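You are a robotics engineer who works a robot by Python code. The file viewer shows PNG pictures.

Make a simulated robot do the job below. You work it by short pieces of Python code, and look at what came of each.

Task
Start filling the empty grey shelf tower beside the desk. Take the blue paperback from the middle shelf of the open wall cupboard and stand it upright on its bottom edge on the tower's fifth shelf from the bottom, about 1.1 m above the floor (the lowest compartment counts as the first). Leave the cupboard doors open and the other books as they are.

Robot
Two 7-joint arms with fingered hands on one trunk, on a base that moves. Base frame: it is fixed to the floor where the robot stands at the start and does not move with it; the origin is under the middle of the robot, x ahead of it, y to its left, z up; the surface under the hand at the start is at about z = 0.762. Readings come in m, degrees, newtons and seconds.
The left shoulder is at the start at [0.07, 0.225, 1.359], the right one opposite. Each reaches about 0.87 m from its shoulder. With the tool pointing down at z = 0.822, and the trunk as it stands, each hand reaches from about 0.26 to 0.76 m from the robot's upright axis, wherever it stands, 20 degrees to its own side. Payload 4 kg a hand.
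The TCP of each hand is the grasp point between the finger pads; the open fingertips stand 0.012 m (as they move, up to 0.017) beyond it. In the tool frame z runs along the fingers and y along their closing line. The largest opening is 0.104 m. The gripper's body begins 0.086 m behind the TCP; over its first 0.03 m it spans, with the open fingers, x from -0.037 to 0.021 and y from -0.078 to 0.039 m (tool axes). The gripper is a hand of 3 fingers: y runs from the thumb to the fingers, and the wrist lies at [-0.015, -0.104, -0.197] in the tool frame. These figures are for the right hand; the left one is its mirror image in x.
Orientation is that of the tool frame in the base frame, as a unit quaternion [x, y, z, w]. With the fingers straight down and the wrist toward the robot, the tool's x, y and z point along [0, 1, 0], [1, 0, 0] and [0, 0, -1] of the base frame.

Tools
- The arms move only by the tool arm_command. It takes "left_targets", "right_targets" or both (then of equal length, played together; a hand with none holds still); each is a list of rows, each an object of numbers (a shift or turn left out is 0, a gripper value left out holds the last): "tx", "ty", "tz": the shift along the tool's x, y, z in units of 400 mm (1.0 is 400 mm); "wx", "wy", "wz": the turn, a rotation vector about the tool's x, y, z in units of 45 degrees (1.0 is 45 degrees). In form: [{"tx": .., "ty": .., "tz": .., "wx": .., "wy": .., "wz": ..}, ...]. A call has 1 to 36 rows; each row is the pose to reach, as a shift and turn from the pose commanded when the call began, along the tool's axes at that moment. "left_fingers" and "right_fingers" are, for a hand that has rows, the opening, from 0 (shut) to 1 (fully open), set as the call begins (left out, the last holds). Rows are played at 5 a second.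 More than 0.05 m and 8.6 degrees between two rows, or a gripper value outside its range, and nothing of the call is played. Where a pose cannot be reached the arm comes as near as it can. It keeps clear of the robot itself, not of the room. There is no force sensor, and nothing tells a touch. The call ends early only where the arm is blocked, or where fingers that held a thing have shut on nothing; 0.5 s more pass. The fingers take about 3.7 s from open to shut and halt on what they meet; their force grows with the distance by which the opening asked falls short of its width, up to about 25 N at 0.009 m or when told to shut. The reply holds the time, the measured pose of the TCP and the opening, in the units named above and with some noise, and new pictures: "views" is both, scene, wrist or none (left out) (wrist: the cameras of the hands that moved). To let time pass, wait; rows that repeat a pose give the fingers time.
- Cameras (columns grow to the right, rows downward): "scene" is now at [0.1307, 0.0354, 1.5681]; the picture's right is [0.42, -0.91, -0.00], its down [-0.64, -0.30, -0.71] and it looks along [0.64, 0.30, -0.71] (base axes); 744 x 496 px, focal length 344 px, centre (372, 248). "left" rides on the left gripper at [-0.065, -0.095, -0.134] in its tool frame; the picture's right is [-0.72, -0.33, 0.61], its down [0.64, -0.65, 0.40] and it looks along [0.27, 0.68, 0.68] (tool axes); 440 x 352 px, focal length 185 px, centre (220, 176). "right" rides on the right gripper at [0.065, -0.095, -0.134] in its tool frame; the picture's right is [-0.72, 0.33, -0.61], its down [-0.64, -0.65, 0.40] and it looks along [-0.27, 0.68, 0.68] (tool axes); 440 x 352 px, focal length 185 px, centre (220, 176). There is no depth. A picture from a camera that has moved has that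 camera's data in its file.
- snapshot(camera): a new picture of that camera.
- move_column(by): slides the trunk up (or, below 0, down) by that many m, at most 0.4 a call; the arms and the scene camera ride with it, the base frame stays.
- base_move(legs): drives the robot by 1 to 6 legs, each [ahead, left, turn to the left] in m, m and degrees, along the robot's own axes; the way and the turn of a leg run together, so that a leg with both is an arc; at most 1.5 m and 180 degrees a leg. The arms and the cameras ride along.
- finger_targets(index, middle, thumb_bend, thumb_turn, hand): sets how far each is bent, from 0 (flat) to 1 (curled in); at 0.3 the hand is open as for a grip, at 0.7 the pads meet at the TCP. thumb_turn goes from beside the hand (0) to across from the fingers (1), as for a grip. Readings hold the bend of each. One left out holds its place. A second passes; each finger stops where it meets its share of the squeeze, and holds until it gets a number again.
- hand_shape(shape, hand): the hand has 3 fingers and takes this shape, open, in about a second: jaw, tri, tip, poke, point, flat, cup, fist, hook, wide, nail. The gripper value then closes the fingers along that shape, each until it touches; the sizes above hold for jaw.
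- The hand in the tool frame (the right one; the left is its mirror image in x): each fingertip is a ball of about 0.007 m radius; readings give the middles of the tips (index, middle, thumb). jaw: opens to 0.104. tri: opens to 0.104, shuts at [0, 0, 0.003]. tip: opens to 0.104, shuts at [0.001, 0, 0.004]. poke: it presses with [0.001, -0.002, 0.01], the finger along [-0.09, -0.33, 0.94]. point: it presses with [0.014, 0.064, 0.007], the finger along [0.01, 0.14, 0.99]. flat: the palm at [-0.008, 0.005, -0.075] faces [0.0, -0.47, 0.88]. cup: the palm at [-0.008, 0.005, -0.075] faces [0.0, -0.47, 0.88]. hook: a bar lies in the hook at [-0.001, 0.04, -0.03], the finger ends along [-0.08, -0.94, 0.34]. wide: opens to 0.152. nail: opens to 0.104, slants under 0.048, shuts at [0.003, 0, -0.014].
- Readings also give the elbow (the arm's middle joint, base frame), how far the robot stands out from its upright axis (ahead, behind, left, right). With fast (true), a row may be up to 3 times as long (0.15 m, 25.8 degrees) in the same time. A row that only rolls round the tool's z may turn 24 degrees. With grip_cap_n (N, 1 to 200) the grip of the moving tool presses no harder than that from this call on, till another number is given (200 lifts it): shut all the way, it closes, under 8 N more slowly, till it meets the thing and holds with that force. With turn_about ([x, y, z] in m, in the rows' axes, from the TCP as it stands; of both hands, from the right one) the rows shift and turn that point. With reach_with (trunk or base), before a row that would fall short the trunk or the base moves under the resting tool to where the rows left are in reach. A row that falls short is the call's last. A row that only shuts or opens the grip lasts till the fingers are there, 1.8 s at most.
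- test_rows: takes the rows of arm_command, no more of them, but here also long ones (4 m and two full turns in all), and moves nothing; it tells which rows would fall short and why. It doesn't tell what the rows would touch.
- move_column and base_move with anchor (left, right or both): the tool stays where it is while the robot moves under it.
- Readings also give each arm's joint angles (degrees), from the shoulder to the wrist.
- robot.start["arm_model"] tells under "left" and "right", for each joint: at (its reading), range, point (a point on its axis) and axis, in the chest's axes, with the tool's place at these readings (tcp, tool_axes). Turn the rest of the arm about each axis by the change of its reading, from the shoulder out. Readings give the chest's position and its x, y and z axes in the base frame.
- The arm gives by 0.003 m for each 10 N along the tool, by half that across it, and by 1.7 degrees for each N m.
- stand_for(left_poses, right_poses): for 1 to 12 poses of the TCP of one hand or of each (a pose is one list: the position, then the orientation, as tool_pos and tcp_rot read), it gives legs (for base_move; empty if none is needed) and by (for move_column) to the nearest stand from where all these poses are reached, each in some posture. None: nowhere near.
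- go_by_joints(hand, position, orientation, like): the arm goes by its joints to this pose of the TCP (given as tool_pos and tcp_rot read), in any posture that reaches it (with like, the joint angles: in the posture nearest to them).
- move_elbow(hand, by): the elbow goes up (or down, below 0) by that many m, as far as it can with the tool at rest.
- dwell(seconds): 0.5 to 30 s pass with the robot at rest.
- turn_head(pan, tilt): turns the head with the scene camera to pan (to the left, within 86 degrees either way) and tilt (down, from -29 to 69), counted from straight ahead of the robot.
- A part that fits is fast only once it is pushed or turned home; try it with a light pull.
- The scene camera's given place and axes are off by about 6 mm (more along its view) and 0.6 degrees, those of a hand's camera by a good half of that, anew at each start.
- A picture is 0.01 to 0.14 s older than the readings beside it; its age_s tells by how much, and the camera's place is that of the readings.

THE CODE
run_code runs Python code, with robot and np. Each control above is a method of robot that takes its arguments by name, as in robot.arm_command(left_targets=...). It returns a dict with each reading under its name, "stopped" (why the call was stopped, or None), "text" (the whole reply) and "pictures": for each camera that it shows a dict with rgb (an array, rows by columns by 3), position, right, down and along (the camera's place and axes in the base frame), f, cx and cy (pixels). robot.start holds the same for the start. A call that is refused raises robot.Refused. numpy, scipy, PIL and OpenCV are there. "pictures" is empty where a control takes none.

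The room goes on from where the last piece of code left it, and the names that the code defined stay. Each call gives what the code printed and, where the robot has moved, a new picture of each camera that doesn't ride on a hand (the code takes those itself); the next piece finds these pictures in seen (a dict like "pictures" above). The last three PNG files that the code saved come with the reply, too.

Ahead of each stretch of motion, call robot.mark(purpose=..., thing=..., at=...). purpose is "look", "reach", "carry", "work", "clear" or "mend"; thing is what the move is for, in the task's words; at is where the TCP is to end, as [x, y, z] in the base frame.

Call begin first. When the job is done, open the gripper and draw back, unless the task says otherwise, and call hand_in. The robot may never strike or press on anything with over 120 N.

Request:
begin()

```text
The code runs in /workdir/runs/start0.
clock: 0.0
left_tool_pos: [0.4813, 0.2131, 0.9798]
left_tcp_rot: [0.707, 0.707, -0.001, 0.0]
left_grip_width: 0.1037
left_shape: jaw
left_bend: [0.3, 0.3, 0.3, 0.97]
left_fingertips: [[-0.0061, 0.0575, 0.0028], [0.0109, 0.0593, 0.0046], [0.0001, -0.0586, 0.0016]]
left_joint angles: [-0.9, 18.0, -9.7, 123.7, 8.1, -82.9, 17.6]
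left_elbow: [0.0957, 0.318, 1.0526]
right_tool_pos: [0.569, -0.2215, 0.9789]
right_tcp_rot: [0.707, 0.707, 0.0, -0.001]
right_grip_width: 0.1038
right_shape: jaw
right_bend: [0.3, 0.3, 0.3, 0.97]
right_fingertips: [[0.0054, 0.0579, 0.0032], [-0.0108, 0.0581, 0.0037], [0.0001, -0.0592, 0.0016]]
right_joint angles: [27.4, 52.3, -41.3, 108.0, 28.4, -66.6, 52.6]
right_elbow: [0.2242, -0.4502, 1.1893]
trunk travel left (down, up): [-0.774, 0.166]
robot x, y, heading: [0.0012, 0.0012, -0.1]
stands out: [0.645, 0.305, 0.384, 0.533]
chest position: [0.0034, -0.0009, 1.3578]
chest axes: [[1.0, 0.0, -0.002], [0.0, 1.0, 0.0004], [0.002, -0.0004, 1.0]]
head pan, tilt: [24.9, 44.8]
at 0 s; pictures: scene
```

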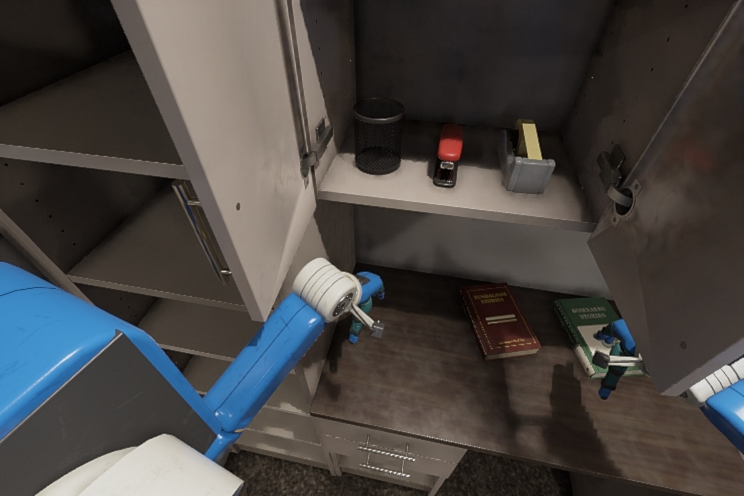

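```python
import pprint
s=robot.start
for k,v in s.items():
    if k not in('pictures','text'): print(k, v)
for k,v in s['pictures'].items():
    print(k,{a:b for a,b in v.items() if a!='rgb'})
from PIL import Image
def save(p,name,sc=2,box=None):
    im=Image.fromarray(np.asarray(p['rgb']).astype(np.uint8))
    if box: im=im.crop(box)
    im=im.resize((int(im.width*sc),int(im.height*sc)),Image.LANCZOS); im.save(name)
P0=s['pictures']['scene']
save(P0,'p0.png')
for c in ('left','right'):
    r=robot.snapshot(camera=c); save(r['pictures'][c],c+'.png')
    globals()['W0'+c]=r['pictures'][c]
```

```text
stopped None
clock 0.0
left_tool_pos [0.4813, 0.2131, 0.9798]
left_tcp_rot [0.707, 0.707, -0.001, 0.0]
left_grip_width 0.1037
left_shape jaw
left_bend [0.3, 0.3, 0.3, 0.97]
left_fingertips [[-0.0061, 0.0575, 0.0028], [0.0109, 0.0593, 0.0046], [0.0001, -0.0586, 0.0016]]
left_joint angles [-0.9, 18.0, -9.7, 123.7, 8.1, -82.9, 17.6]
left_elbow [0.0957, 0.318, 1.0526]
right_tool_pos [0.569, -0.2215, 0.9789]
right_tcp_rot [0.707, 0.707, 0.0, -0.001]
right_grip_width 0.1038
right_shape jaw
right_bend [0.3, 0.3, 0.3, 0.97]
right_fingertips [[0.0054, 0.0579, 0.0032], [-0.0108, 0.0581, 0.0037], [0.0001, -0.0592, 0.0016]]
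right_joint angles [27.4, 52.3, -41.3, 108.0, 28.4, -66.6, 52.6]
right_elbow [0.2242, -0.4502, 1.1893]
trunk travel left (down, up) [-0.774, 0.166]
robot x, y, heading [0.0012, 0.0012, -0.1]
stands out [0.645, 0.305, 0.384, 0.533]
chest position [0.0034, -0.0009, 1.3578]
chest axes [[1.0, 0.0, -0.002], [0.0, 1.0, 0.0004], [0.002, -0.0004, 1.0]]
head pan, tilt [24.9, 44.8]
arm_model {'left': {'at': [-0.92, 18.01, -9.68, 123.65, 8.09, -82.89, 17.63], 'range': [[-66.0, 170.0], [-23.0, 147.0], [-147.0, 147.0], [2.0, 144.0], [-164.0, 164.0], [-115.0, 115.0], [-172.0, 172.0]], 'point': [[0.0673, 0.1556, 0.0009], [0.067, 0.2256, 0.0009], [0.0656, 0.2552, -0.0904], [0.092, 0.3197, -0.3054], [0.1929, 0.2941, -0.2818], [0.3732, 0.2287, -0.1789], [0.4064, 0.2287, -0.2228]], 'axis': [[0.0006, -0.9555, -0.2951], [0.9999, 0.0048, -0.0134], [0.0142, -0.3088, 0.951], [-0.1678, -0.9384, -0.3022], [-0.8284, 0.3004, -0.4728], [-0.2414, -0.9531, -0.1827], [-0.6041, 0.0002, 0.7969]], 'slides': [False, False, False, False, False, False, False], 'tcp': [0.4782, 0.2136, -0.3759], 'tool_axes': [[0.0001, 1.0, -0.0003], [1.0, -0.0001, 0.0029], [0.0029, -0.0003, -1.0]]}, 'right': {'at': [27.42, 52.33, -41.3, 107.97, 28.41, -66.55, 52.58], 'range': [[-66.0, 170.0], [-23.0, 147.0], [-147.0, 147.0], [2.0, 144.0], [-164.0, 164.0], [-115.0, 115.0], [-172.0, 172.0]], 'point': [[0.0673, -0.1544, 0.0011], [0.0769, -0.2237, 0.0033], [0.1131, -0.2971, -0.0468], [0.223, -0.4529, -0.1683], [0.3116, -0.3953, -0.1827], [0.4606, -0.2367, -0.1786], [0.4938, -0.2367, -0.2224]], 'axis': [[-0.0006, -0.9552, 0.2959], [-0.8868, -0.1363, -0.4416], [0.3776, -0.7646, -0.5223], [0.385, -0.3834, 0.8395], [0.6845, 0.7287, 0.0188], [0.6331, -0.6071, 0.4801], [0.6039, -0.0006, -0.7971]], 'slides': [False, False, False, False,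 False, False, False], 'tcp': [0.5655, -0.2218, -0.3756], 'tool_axes': [[-0.0002, 1.0, -0.0009], [1.0, 0.0002, 0.0026], [0.0026, -0.0009, -1.0]]}}
scene {'position': array([0.1307, 0.0354, 1.5681]), 'right': array([ 0.4213, -0.9069, -0.0012]), 'down': array([-0.6406, -0.2967, -0.7082]), 'along': array([ 0.6419,  0.2992, -0.706 ]), 'f': 344.0, 'cx': 372.0, 'cy': 248.0, 'age_s': 0.036}
right {'position': array([ 0.4762, -0.1581,  1.1127]), 'right': array([ 0.328 , -0.719 ,  0.6126]), 'down': array([-0.6527, -0.6414, -0.4033]), 'along': array([ 0.6829, -0.2676, -0.6797]), 'f': 185.0, 'cx': 220.0, 'cy': 176.0, 'age_s': 0.025}
left {'position': array([0.3868, 0.1481, 1.1117]), 'right': array([-0.3254, -0.7196, -0.6135]), 'down': array([-0.6528,  0.6403, -0.4048]), 'along': array([ 0.6841,  0.2687, -0.6781]), 'f': 185.0, 'cx': 220.0, 'cy': 176.0, 'age_s': 0.047}
at 0 s; pictures: p0.png, left.png, right.png
```

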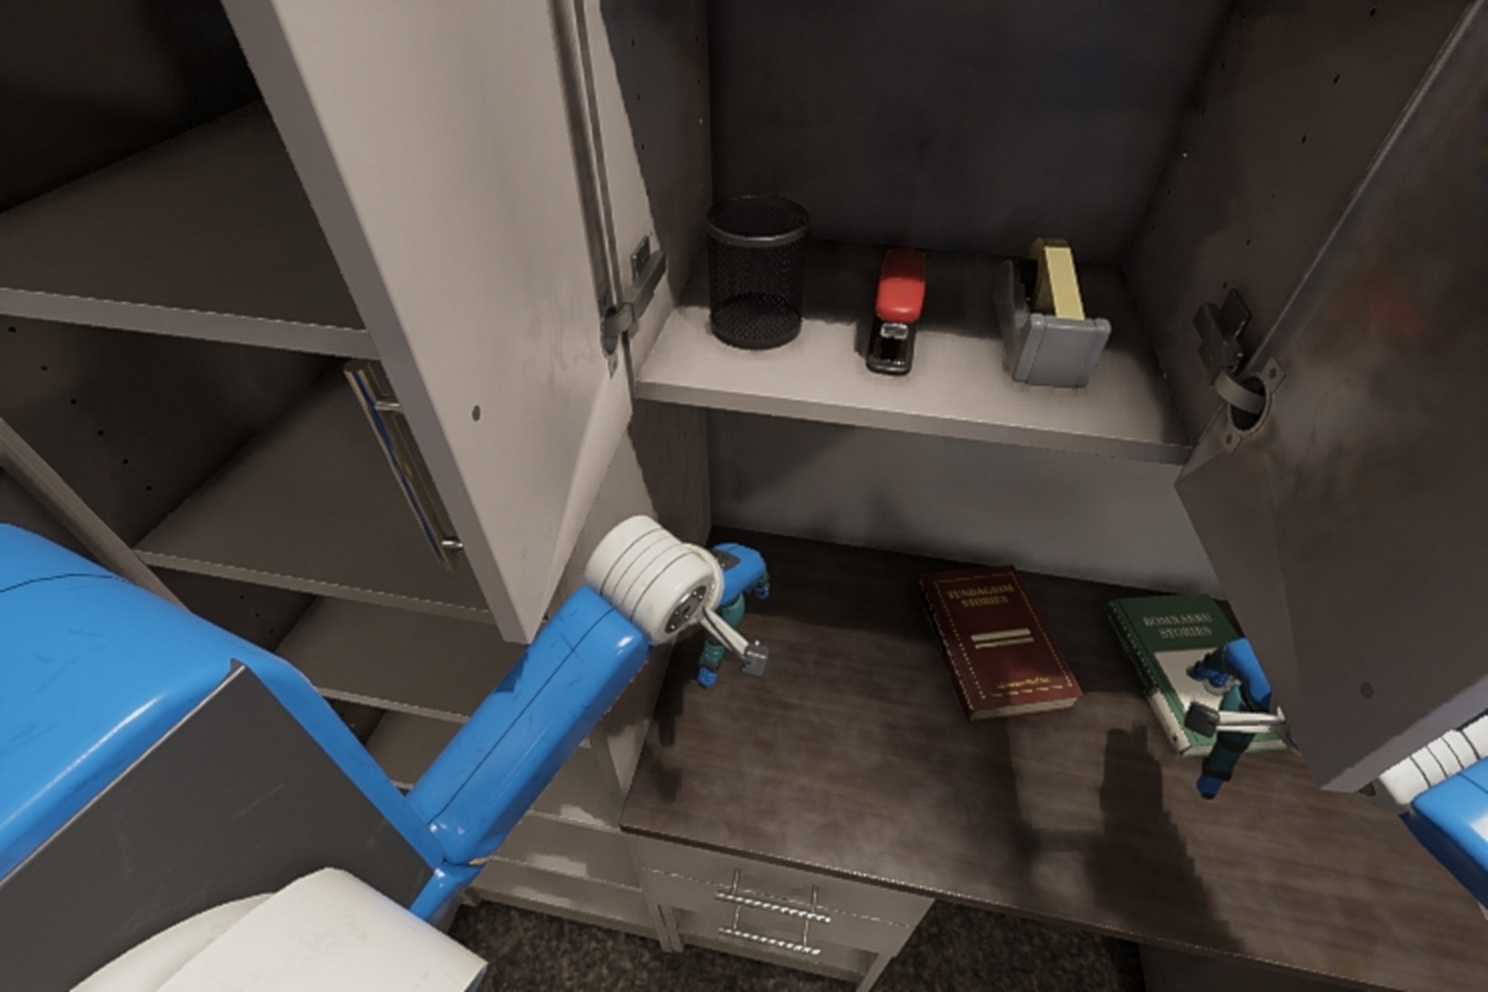

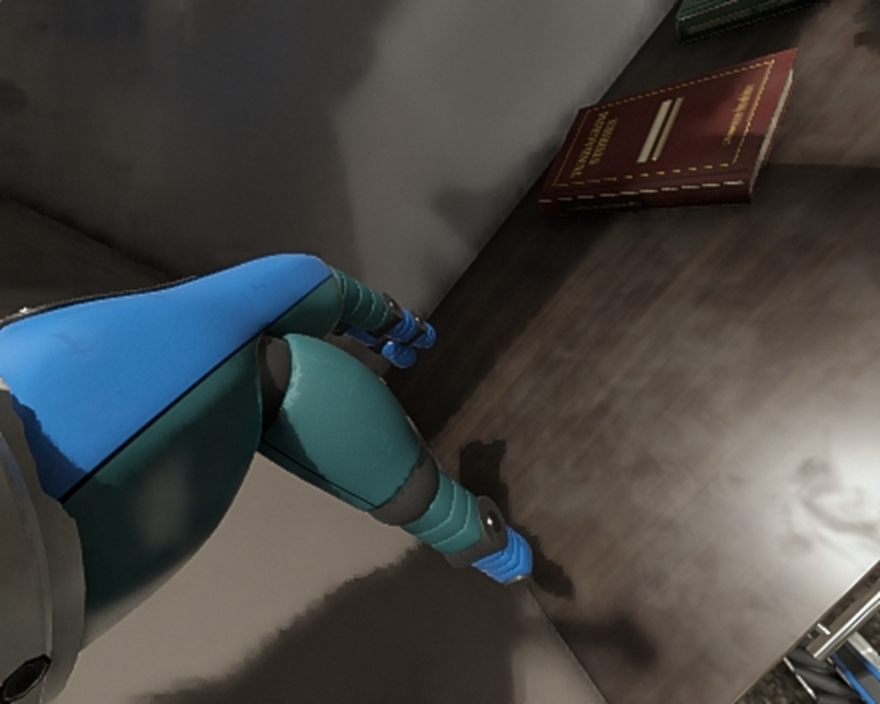

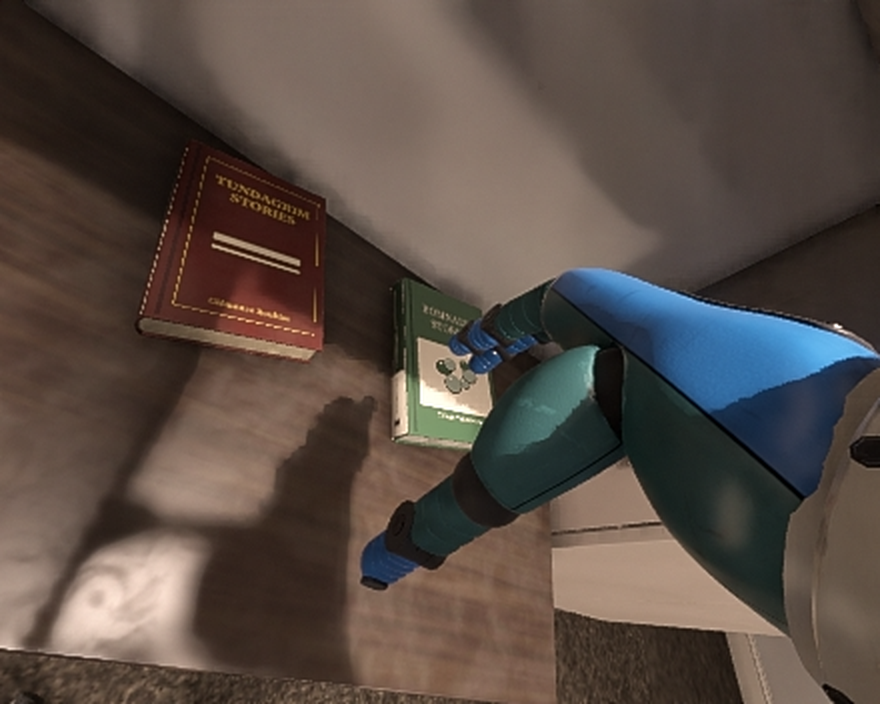

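```python
robot.mark(purpose="look",thing="blue paperback on the cupboard's middle shelf",at=s['right_tool_pos'])
r=robot.turn_head(pan=15,tilt=0)
P1=r['pictures']['scene']; save(P1,'p1.png')
print({a:b for a,b in P1.items() if a!='rgb'})
print(r['text'])
```

```text
{'position': array([0.1458, 0.0242, 1.6428]), 'right': array([ 2.592e-01, -9.658e-01, -9.000e-04]), 'down': array([-0.0036,  0.    , -1.    ]), 'along': array([ 0.9658,  0.2592, -0.0035]), 'f': 344.0, 'cx': 372.0, 'cy': 248.0, 'age_s': 0.028}
clock: 1.5
left_tool_pos: [0.481, 0.2132, 0.9795]
left_tcp_rot: [0.707, 0.707, -0.001, -0.001]
left_grip_width: 0.1037
left_shape: jaw
left_bend: [0.3, 0.3, 0.3, 0.97]
left_fingertips: [[-0.0061, 0.0575, 0.0028], [0.0109, 0.0593, 0.0046], [0.0001, -0.0586, 0.0016]]
left_joint angles: [-0.9, 18.0, -9.7, 123.6, 8.1, -82.9, 17.6]
left_elbow: [0.0957, 0.318, 1.0526]
right_tool_pos: [0.5687, -0.2214, 0.9794]
right_tcp_rot: [0.707, 0.707, 0.0, -0.001]
right_grip_width: 0.1038
right_shape: jaw
right_bend: [0.3, 0.3, 0.3, 0.97]
right_fingertips: [[0.0054, 0.0579, 0.0032], [-0.0108, 0.0581, 0.0037], [0.0001, -0.0592, 0.0016]]
right_joint angles: [27.4, 52.4, -41.3, 108.0, 28.5, -66.6, 52.6]
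right_elbow: [0.2236, -0.4533, 1.1889]
trunk travel left (down, up): [-0.774, 0.166]
robot x, y, heading: [0.0012, 0.0012, -0.1]
stands out: [0.645, 0.305, 0.384, 0.533]
chest position: [0.0035, -0.0009, 1.3578]
chest axes: [[1.0, 0.0, -0.002], [0.0, 1.0, 0.0004], [0.002, -0.0004, 1.0]]
head pan, tilt: [15.0, 0.1]
at 2 s; pictures: scene, p1.png
```

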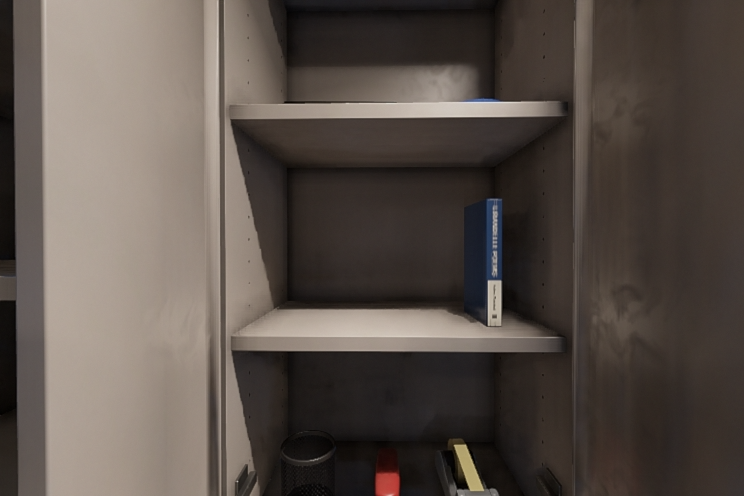

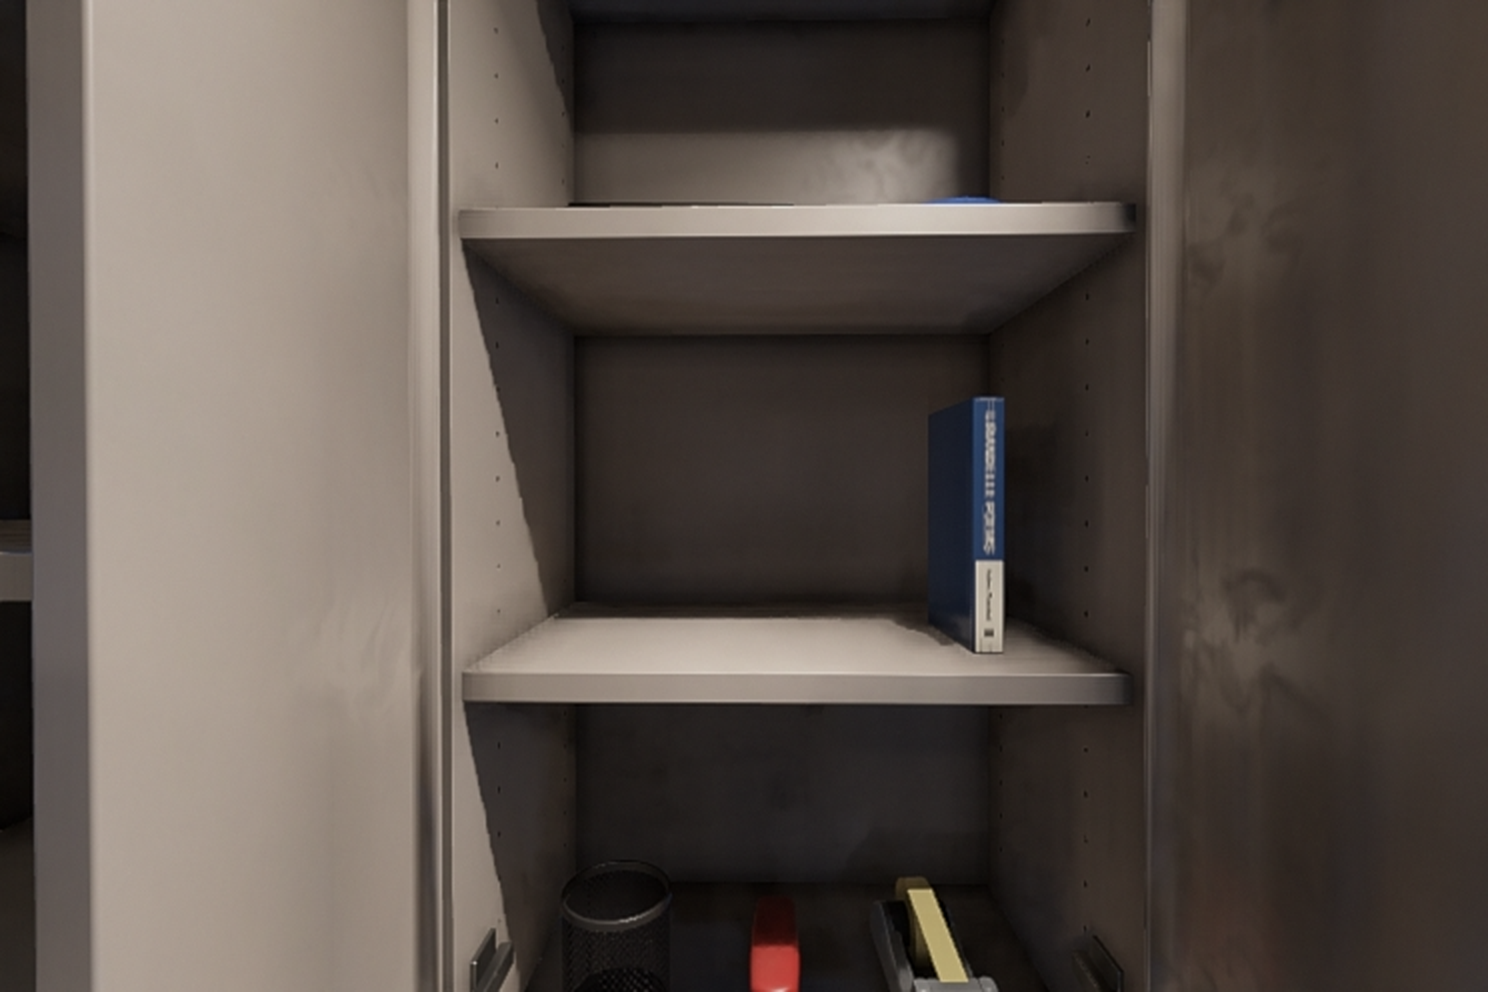

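```python
from scipy.spatial.transform import Rotation as Rot
np.set_printoptions(precision=4,suppress=True)
def ray(p,u,v):
    d=np.array(p['along'])+np.array(p['right'])*(u-p['cx'])/p['f']+np.array(p['down'])*(v-p['cy'])/p['f']
    return np.array(p['position']),d/np.linalg.norm(d)
def onplane(p,u,v,n,c):
    o,d=ray(p,u,v); n=np.array(n,float); return o+d*(c-o@n)/(d@n)
def onz(p,u,v,z): return onplane(p,u,v,[0,0,1],z)
def tri(obs):
    A=np.zeros((3,3));b=np.zeros(3)
    for p,u,v in obs:
        o,d=ray(p,u,v);M=np.eye(3)-np.outer(d,d);A+=M;b+=M@o
    X=np.linalg.solve(A,b)
    return X,[np.round(proj(p,X)-[u,v],1) for p,u,v in obs]
def proj(p,X):
    d=np.array(X)-p['position']; z=d@p['along']
    return np.array([p['cx']+p['f']*(d@p['right'])/z,p['cy']+p['f']*(d@p['down'])/z])
for n,(u,v) in dict(wallL=(712,527),wallR=(1100,590),frontL=(622,826),frontR=(1400,972)).items():
    print(n,onz(P0,u/2,v/2,0.762))
save(P1,'a.png',6,(440,180,600,360))
save(P0,'b.png',4,(290,60,640,260))
save(P1,'c.png',4,(220,400,580,496))
```

```text
wallL [0.779  0.3938 0.762 ]
wallR [ 0.9057 -0.1759  0.762 ]
frontL [0.3311 0.2804 0.762 ]
frontR [ 0.535  -0.4836  0.762 ]
at 2 s; pictures: a.png, b.png, c.png
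```

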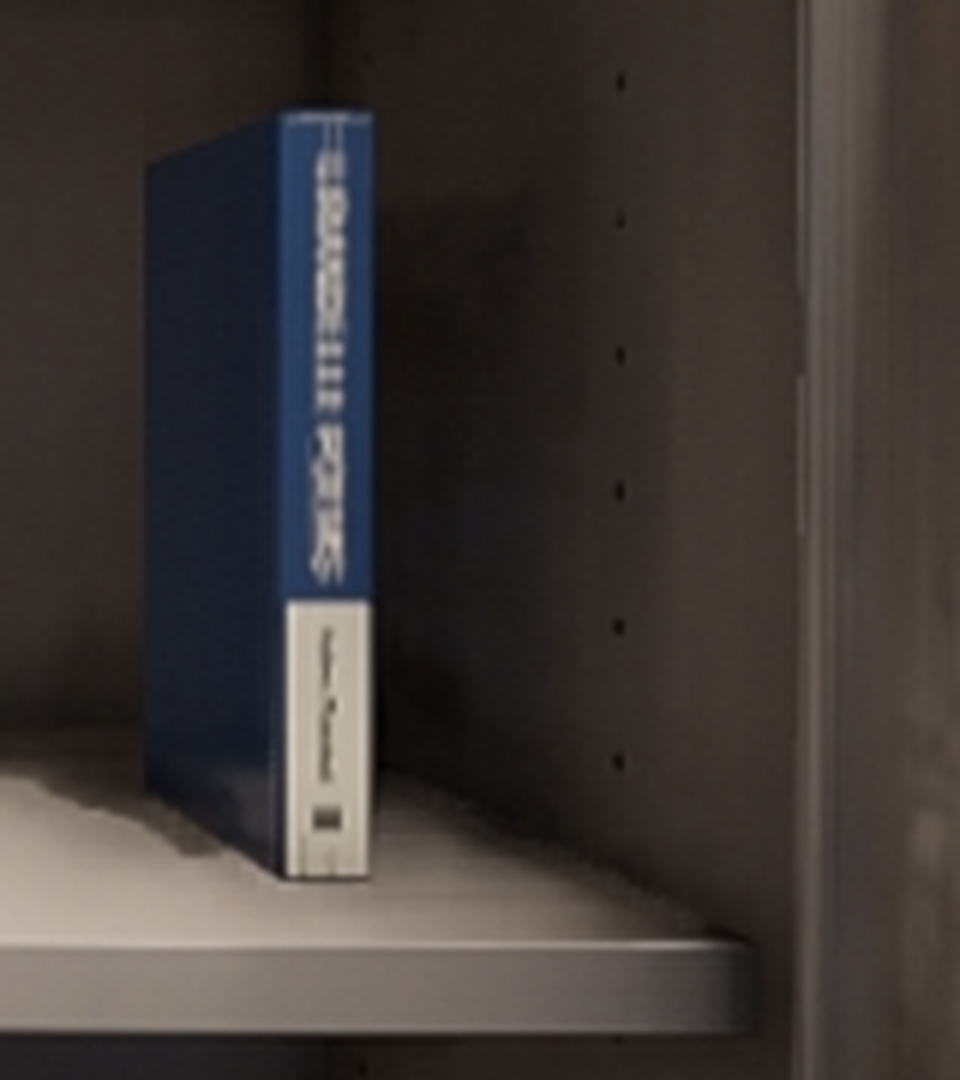

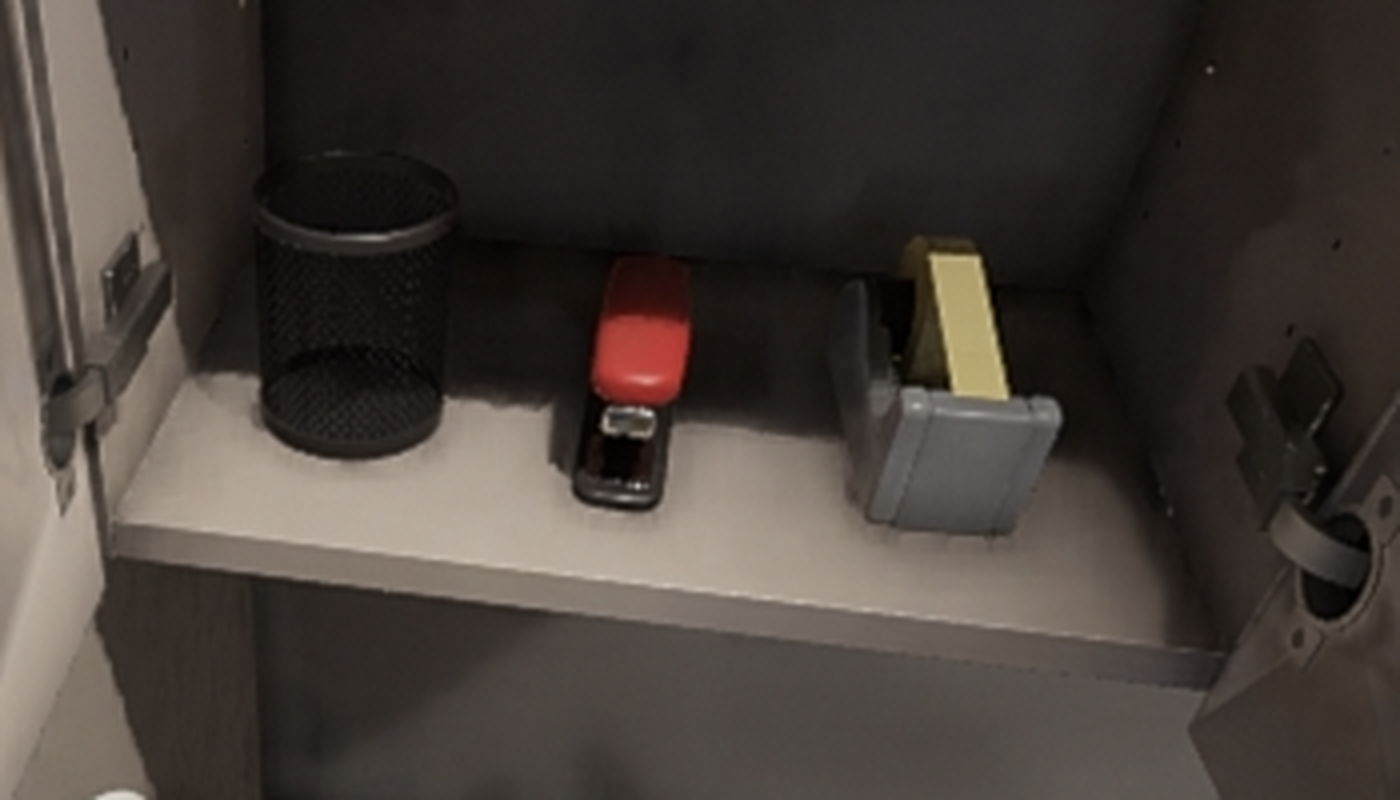

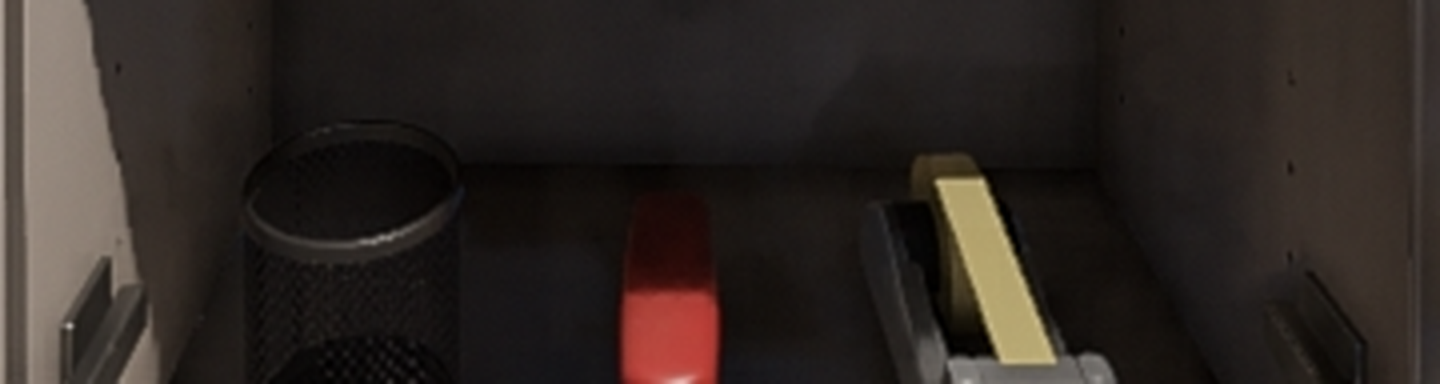

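```python
th=np.radians(15.0)
RW=Rot.from_euler('z',th).as_matrix()  # room -> base
def W(X): return RW.T@np.array(X)
def B(X): return RW@np.array(X)
b=lambda u,v:(P0,290+u/4,60+v/4)
c=lambda u,v:(P1,220+u/4,400+v/4)
for n,o in dict(tapeTL=[b(930,254),c(935,179)],tapeTR=[b(979,256),c(984,179)],tapeBL=[b(953,396),c(1004,363)],tapeBR=[b(1008,399),c(1056,363)],backR=[b(1085,290),c(1100,170)],hingeL=[b(135,232),c(108,257)],hingeR=[b(1308,338),c(1311,272)],holeL=[b(125,52),c(118,68)],holeR=[b(1337,244),c(1290,167)]).items():
    X,e=tri(o);print(n,W(X),e)
print(W(P1['position']),W(P0['position']))
for n,(u,v) in dict(wallL=(712,527),wallR=(1100,590),frontL=(622,826),frontR=(1400,972)).items():
    print(n,W(onz(P0,u/2,v/2,0.762)))
```

```text
tapeTL [ 0.7275 -0.1522  1.308 ] [array([-0.1, -0. ]), array([0.1, 0. ])]
tapeTR [ 0.7251 -0.1716  1.3096] [array([0.2, 0.1]), array([-0.3, -0.1])]
tapeBL [ 0.6459 -0.157   1.2884] [array([0.4, 0.2]), array([-0.5, -0.2])]
tapeBR [ 0.6393 -0.1743  1.2928] [array([0.1, 0. ]), array([-0.1, -0. ])]
backR [ 0.8594 -0.2678  1.2369] [array([0.5, 0.2]), array([-0.5, -0.1])]
hingeL [0.6325 0.1631 1.3354] [array([0.1, 0. ]), array([-0.1,  0. ])]
hingeR [ 0.635  -0.2632  1.3284] [array([0.2, 0.1]), array([-0.3, -0.1])]
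holeL [0.6434 0.1633 1.397 ] [array([0.1, 0. ]), array([-0.2,  0. ])]
holeR [ 0.6562 -0.2668  1.3535] [array([-0.2, -0. ]), array([0.1, 0.1])]
[ 0.1471 -0.0144  1.6428] [0.1354 0.0004 1.5681]
wallL [0.8544 0.1787 0.762 ]
wallR [ 0.8293 -0.4043  0.762 ]
frontL [0.3924 0.1851 0.762 ]
frontR [ 0.3916 -0.6056  0.762 ]
at 2 s; pictures: none, as the robot has not moved
```

```python
A_=RW[:,0];B_=RW[:,1]
def ona(p,u,v,a): return W(onplane(p,u,v,A_,a))
def onb(p,u,v,bb): return W(onplane(p,u,v,B_,bb))
print('tower foot',W(onz(P0,668/2,952/2,0)),W(onz(P0,468/2,905/2,0)))
for a in (0.39,0.42,0.45):
  print(a)
  for (u,v) in [(0,288),(365,330),(365,358),(135,550),(490,612),(320,688),(470,716),(530,812),(490,857),(640,890)]:
    print('  ',(u,v),ona(P0,u/2,v/2,a))
print('cup bottom front',ona(P0,290+115/4,60+522/4,0.572),ona(P0,290+1222/4,60+655/4,0.572),ona(P0,290+1212/4,60+688/4,0.572))
for z in (1.22,1.235):
  print('Ldoor',[W(onz(P0,u/2,v/2,z)) for u,v in [(503,640),(530,643),(630,420)]])
  print('Rdoor',[W(onz(P0,u/2,v/2,z)) for u,v in [(1322,787),(1350,792),(1176,484)]])
save(P0,'a.png',3,(0,120,400,496))
```

```text
tower foot [0.4255 0.2027 0.    ] [0.4345 0.6215 0.    ]
0.39
   (0, 288) [0.39   0.4325 1.395 ]
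   (365, 330) [0.39   0.2299 1.3915]
   (365, 358) [0.39   0.237  1.3749]
   (135, 550) [0.39   0.5119 1.1733]
   (490, 612) [0.39   0.2301 1.1615]
   (320, 688) [0.39   0.4466 0.9894]
   (470, 716) [0.39   0.2989 0.9843]
   (530, 812) [0.39   0.2937 0.7591]
   (490, 857) [0.39   0.401  0.5483]
   (640, 890) [0.39   0.1892 0.532 ]
0.42
   (0, 288) [0.42   0.4834 1.3746]
   (365, 330) [0.42   0.257  1.3707]
   (365, 358) [0.42   0.2649 1.3521]
   (135, 550) [0.42   0.5721 1.1268]
   (490, 612) [0.42   0.2572 1.1136]
   (320, 688) [0.42   0.4992 0.9212]
   (470, 716) [0.42   0.334  0.9156]
   (530, 812) [0.42   0.3283 0.6638]
   (490, 857) [0.42   0.4482 0.4282]
   (640, 890) [0.42   0.2115 0.41  ]
0.45
   (0, 288) [0.45   0.5343 1.3542]
   (365, 330) [0.45   0.284  1.3499]
   (365, 358) [0.45   0.2928 1.3293]
   (135, 550) [0.45   0.6324 1.0803]
   (490, 612) [0.45   0.2842 1.0657]
   (320, 688) [0.45   0.5518 0.853 ]
   (470, 716) [0.45   0.3692 0.8468]
   (530, 812) [0.45   0.3628 0.5684]
   (490, 857) [0.45   0.4954 0.308 ]
   (640, 890) [0.45   0.2337 0.2879]
cup bottom front [0.572  0.1643 1.2422] [ 0.572  -0.2583  1.234 ] [ 0.572  -0.2616  1.2181]
Ldoor [array([0.3358, 0.1808, 1.22  ]), array([0.3366, 0.1643, 1.22  ]), array([0.5491, 0.1665, 1.22  ])]
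Rdoor [array([ 0.3249, -0.261 ,  1.22  ]), array([ 0.3246, -0.2738,  1.22  ]), array([ 0.5453, -0.247 ,  1.22  ])]
Ldoor [array([0.3272, 0.1731, 1.235 ]), array([0.3279, 0.1572, 1.235 ]), array([0.5312, 0.1593, 1.235 ])]
Rdoor [array([ 0.3167, -0.2497,  1.235 ]), array([ 0.3165, -0.2619,  1.235 ]), array([ 0.5277, -0.2364,  1.235 ])]
at 2 s; pictures: a.png
```

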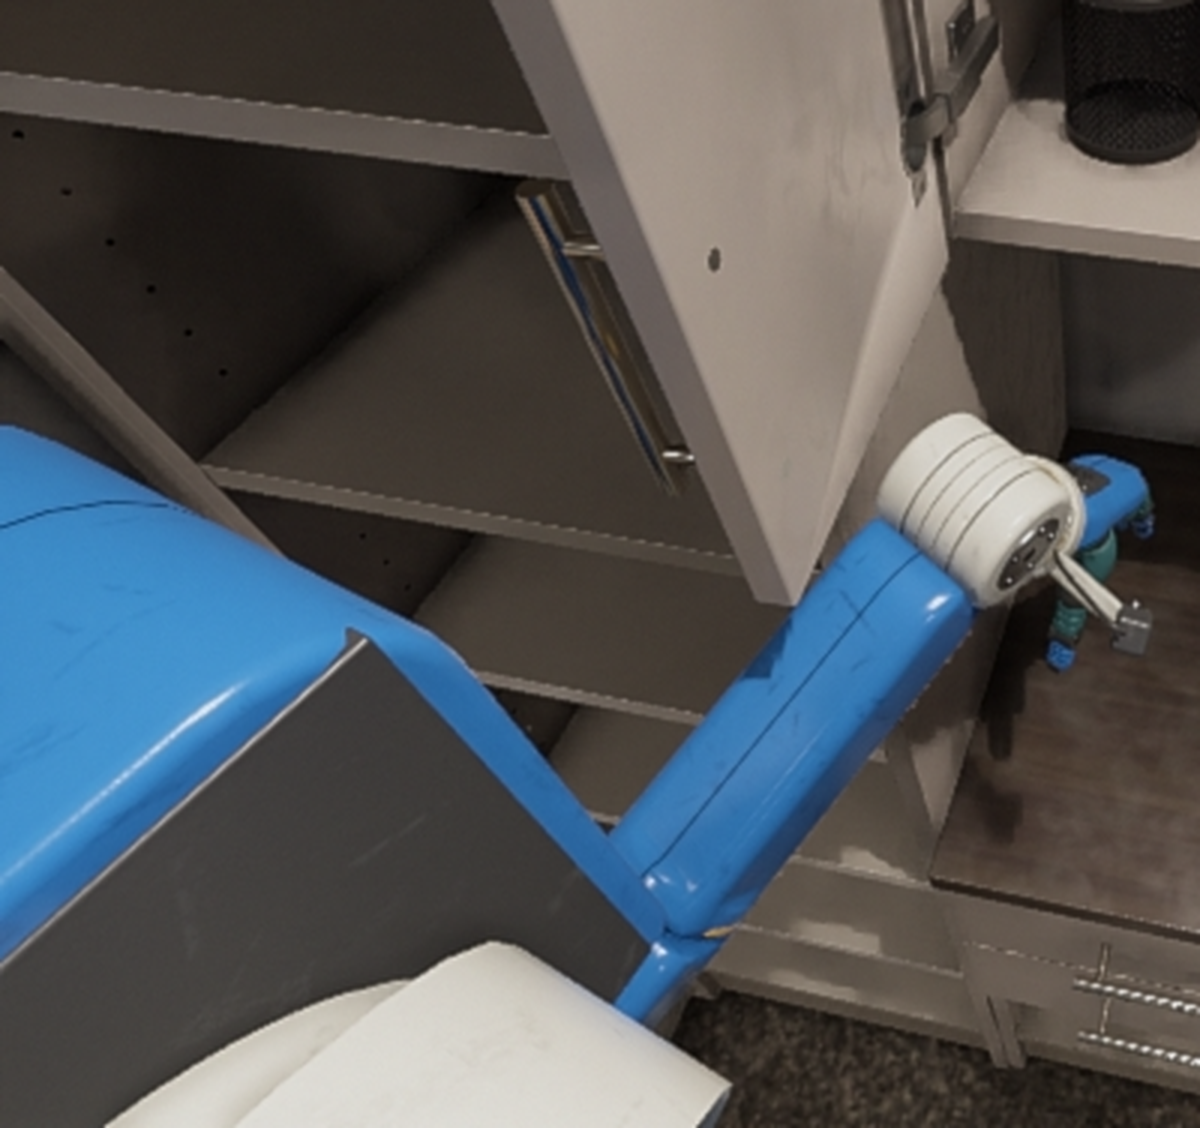

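```python
robot.mark(purpose="look",thing="free room beside the desk and before the shelf tower",at=s['right_tool_pos'])
r=robot.turn_head(pan=-65,tilt=30)
P2=r['pictures']['scene']; save(P2,'p2.png')
r=robot.turn_head(pan=82,tilt=30)
P3=r['pictures']['scene']; save(P3,'p3.png')
```

```text
at 6 s; pictures: scene, p2.png, p3.png
```

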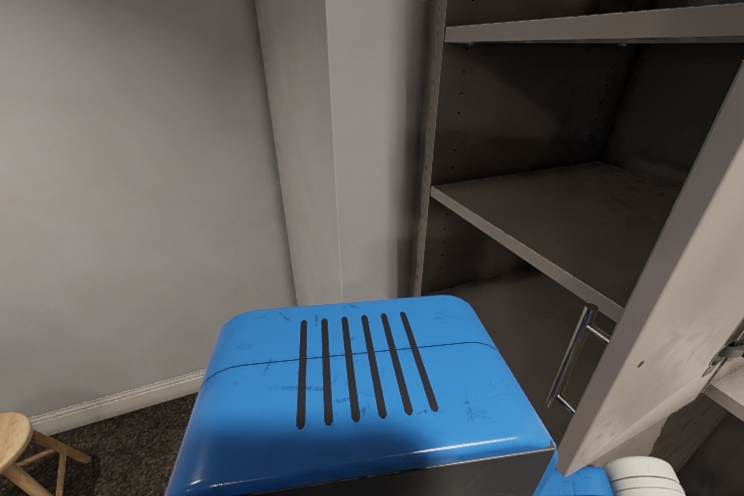

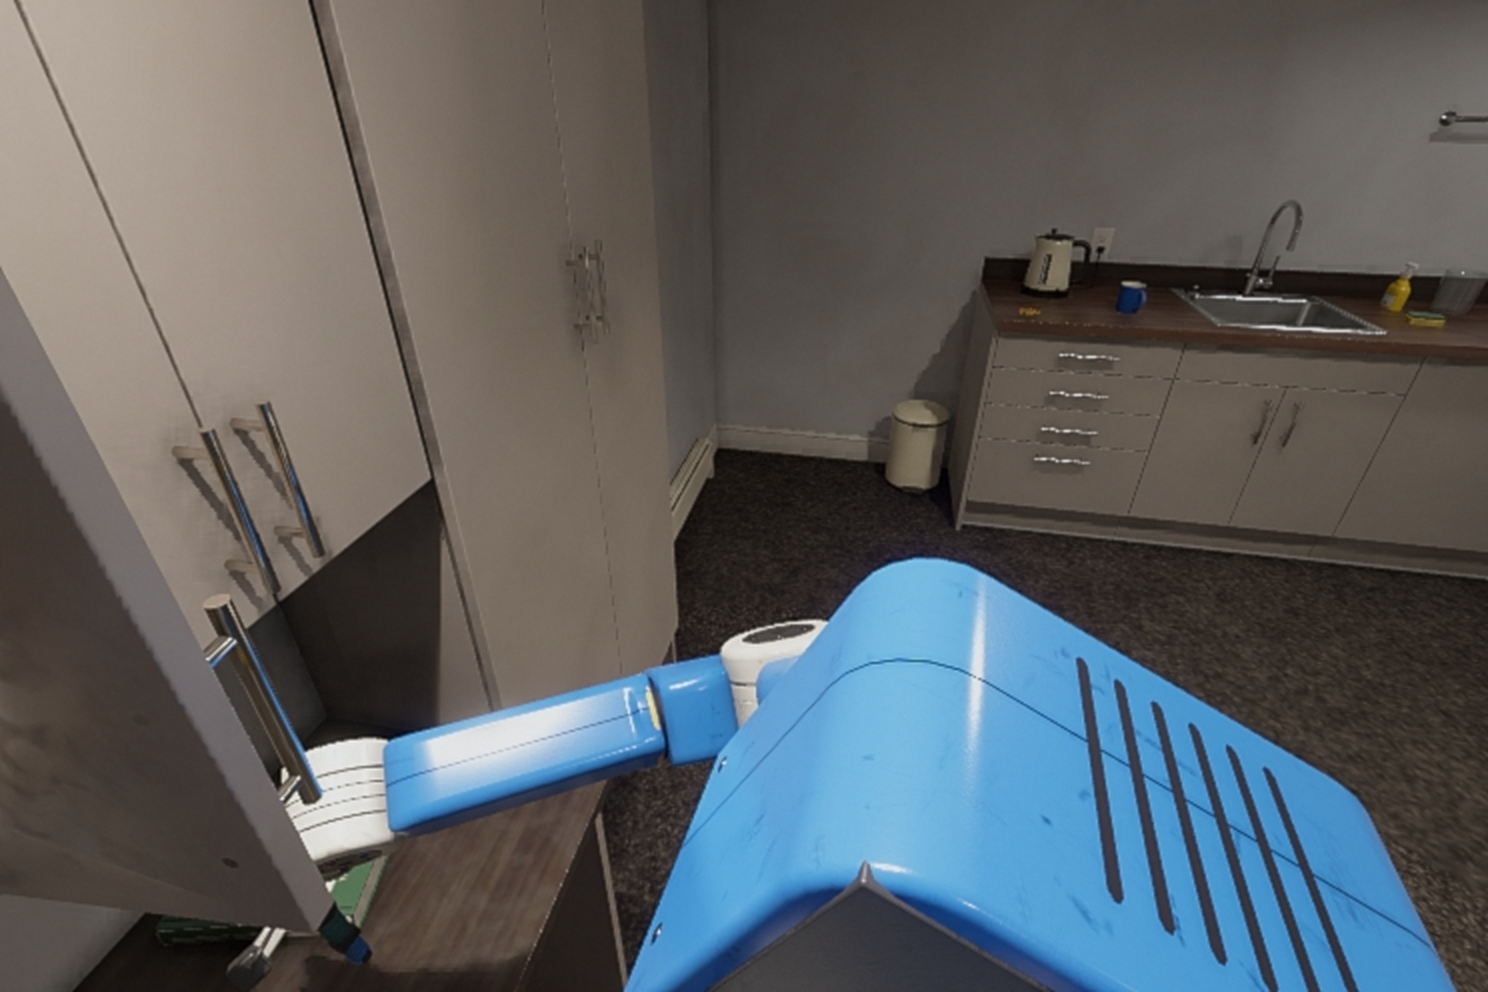

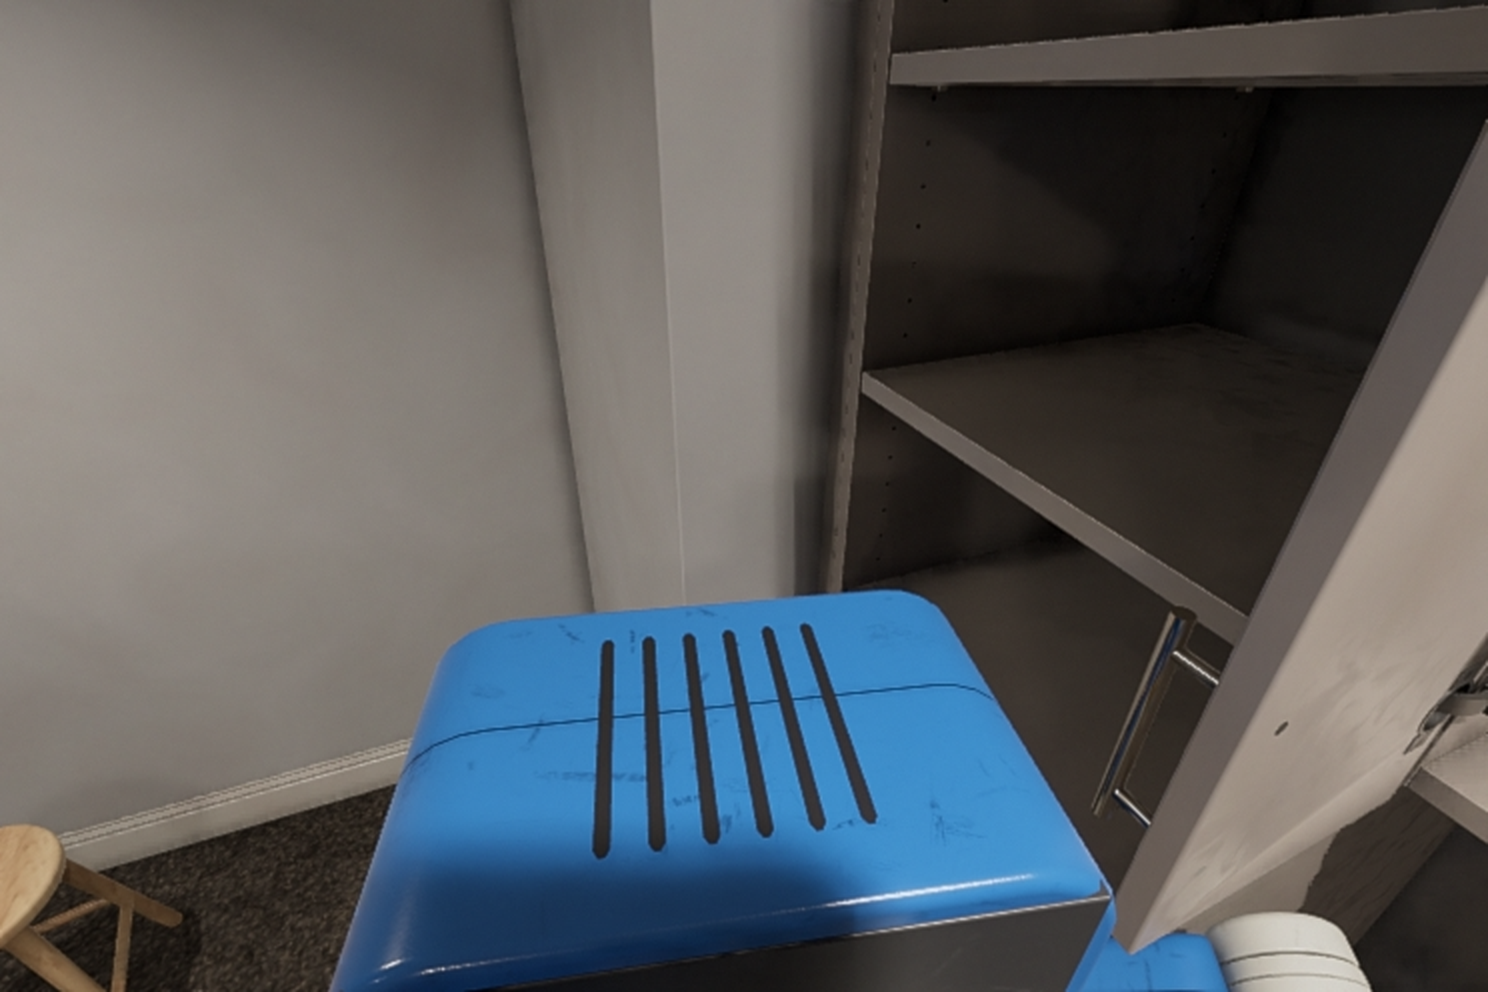

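```python
for n,(u,v,z) in dict(wall1=(100,868,0),wall2=(400,780,0),stoolfoot=(178,922,0),seat=(62,860,0.45)).items():
    print(n,W(onz(P3,u/2,v/2,z)))
for n,o in dict(Ldoorcorner=[(P0,530/2,643/2),(P3,1131/2,953/2)],Ldot=[(P0,476/2,413/2),(P3,1281/2,728/2)],Lhandletop=[(P0,358/2,366/2),(P3,1181/2,612/2)],Rdot=[(P0,1367/2,690/2),(P2,230/2,862/2)],Rcorner=[(P0,1322/2,787/2),(P2,318/2,931/2)]).items():
    X,e=tri(o);print(n,W(X),e)
for a in (0.42,0.43,0.44):
  print(a,[ona(P3,u/2,v/2,a) for u,v in [(863,372),(1245,617),(891,55)]],[ona(P0,u/2,v/2,a) for u,v in [(0,288),(135,550)]])

AM=s['arm_model']
def fk(hand,q,full=False):
    m=AM[hand];R=np.eye(3);t=np.zeros(3);pts=[]
    for i in range(7):
        p=np.array(m['point'][i]);ax=np.array(m['axis'][i]);ax=ax/np.linalg.norm(ax)
        pts.append(R@p+t)
        Ri=Rot.from_rotvec(ax*np.radians(q[i]-m['at'][i])).as_matrix()
        t=t+R@(p-Ri@p);R=R@Ri
    T=np.array(m['tool_axes']).T
    return R@np.array(m['tcp'])+t,R@T,np.array(pts)
for h in ('left','right'):
    p,R,pts=fk(h,AM[h]['at']);print(h,[W(x+np.array(s['chest position'])) for x in list(pts)+[p]])
```

```text
wall1 [-0.9516  1.5794  0.    ]
wall2 [-0.2921  1.5658  0.    ]
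stoolfoot [-0.7462  1.3566  0.    ]
seat [-0.7235  1.1974  0.45  ]
Ldoorcorner [0.3439 0.1698 1.2098] [array([-0.2, -1.1]), array([-0.5,  1.2])]
Ldot [0.3662 0.1686 1.3683] [array([-0.1, -0.5]), array([-0.2,  0.5])]
Lhandletop [0.3692 0.223  1.3864] [array([-0.1, -0.7]), array([-0.3,  0.6])]
Rdot [ 0.3495 -0.262   1.2707] [array([-0.6,  1.3]), array([-0.8, -1. ])]
Rcorner [ 0.3278 -0.267   1.2093] [array([-1. ,  2.5]), array([-1.6, -1.9])]
0.42 [array([0.42  , 0.5809, 1.3769]), array([0.42  , 0.2212, 1.3689]), array([0.42  , 0.581 , 1.6192])] [array([0.42  , 0.4834, 1.3746]), array([0.42  , 0.5721, 1.1268])]
0.43 [array([0.43  , 0.5962, 1.3705]), array([0.43  , 0.2256, 1.3622]), array([0.43  , 0.5963, 1.62  ])] [array([0.43  , 0.5004, 1.3678]), array([0.43  , 0.5922, 1.1113])]
0.44 [array([0.44  , 0.6115, 1.364 ]), array([0.44  , 0.2301, 1.3555]), array([0.44  , 0.6116, 1.6209])] [array([0.44  , 0.5173, 1.361 ]), array([0.44  , 0.6123, 1.0958])]
left [array([0.1083, 0.1311, 1.3587]), array([0.1262, 0.1988, 1.3587]), array([0.1325, 0.2278, 1.2674]), array([0.1747, 0.2832, 1.0524]), array([0.2655, 0.2324, 1.076 ]), array([0.4227, 0.1226, 1.1789]), array([0.4548, 0.114 , 1.135 ]), array([0.5202, 0.0808, 0.9819])]
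right [array([ 0.0281, -0.1683,  1.3589]), array([ 0.0194, -0.2377,  1.3611]), array([ 0.0354, -0.318 ,  1.311 ]), array([ 0.1012, -0.4969,  1.1895]), array([ 0.2017, -0.4642,  1.1751]), array([ 0.3867, -0.3496,  1.1792]), array([ 0.4188, -0.3582,  1.1354]), array([ 0.4919, -0.3624,  0.9822])]
at 6 s; pictures: none, as the robot has not moved
```

```python
robot.mark(purpose="reach",thing="blue paperback",at=list(B([0.68,-0.187,1.635])))
r=robot.turn_head(pan=-22,tilt=22)
P4=r['pictures']['scene']
l1=B([-0.22,-0.04,0]); l2=B([0.04,0.14,0])
l2=Rot.from_euler('z',-6,degrees=True).apply(l2)
print(l1,l2)
r=robot.base_move(legs=[[float(l1[0]),float(l1[1]),0],[float(l2[0]),float(l2[1]),25]])
print(r['text'])
P5=r['pictures']['scene']; save(P5,'p5.png')
x,y,h=r['robot x, y, heading'];print(W([x,y,0]),W(r['right_tool_pos']),W(r['left_tool_pos']))
```

```text
[-0.2022 -0.0956  0.    ] [0.0176 0.1445 0.    ]
clock: 11.9
left_tool_pos: [0.1367, 0.441, 0.9793]
left_tcp_rot: [0.54, 0.842, 0.0, -0.001]
left_grip_width: 0.1037
left_shape: jaw
left_bend: [0.3, 0.3, 0.3, 0.97]
left_fingertips: [[-0.0061, 0.0575, 0.0028], [0.0109, 0.0593, 0.0046], [0.0001, -0.0586, 0.0016]]
left_joint angles: [-0.9, 18.0, -9.6, 123.6, 8.1, -83.0, 17.6]
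left_elbow: [-0.2586, 0.3757, 1.0513]
right_tool_pos: [0.3977, 0.082, 0.9795]
right_tcp_rot: [0.54, 0.842, -0.001, 0.0]
right_grip_width: 0.1035
right_shape: jaw
right_bend: [0.3, 0.3, 0.3, 0.97]
right_fingertips: [[0.0054, 0.0579, 0.0032], [-0.0108, 0.0581, 0.0037], [0.0001, -0.0592, 0.0016]]
right_joint angles: [27.4, 52.3, -41.3, 108.0, 28.5, -66.6, 52.6]
right_elbow: [0.1831, -0.2697, 1.1873]
trunk travel left (down, up): [-0.774, 0.166]
robot x, y, heading: [-0.2146, 0.0474, 24.5]
stands out: [0.645, 0.334, 0.385, 0.532]
chest position: [-0.21, 0.0476, 1.3573]
chest axes: [[0.909, 0.4167, -0.002], [-0.4167, 0.909, -0.0008], [0.0015, 0.0016, 1.0]]
head pan, tilt: [-22.0, 21.9]
[-0.195   0.1013  0.    ] [ 0.4054 -0.0237  0.9795] [0.2462 0.3906 0.9793]
at 12 s; pictures: scene, p5.png
```

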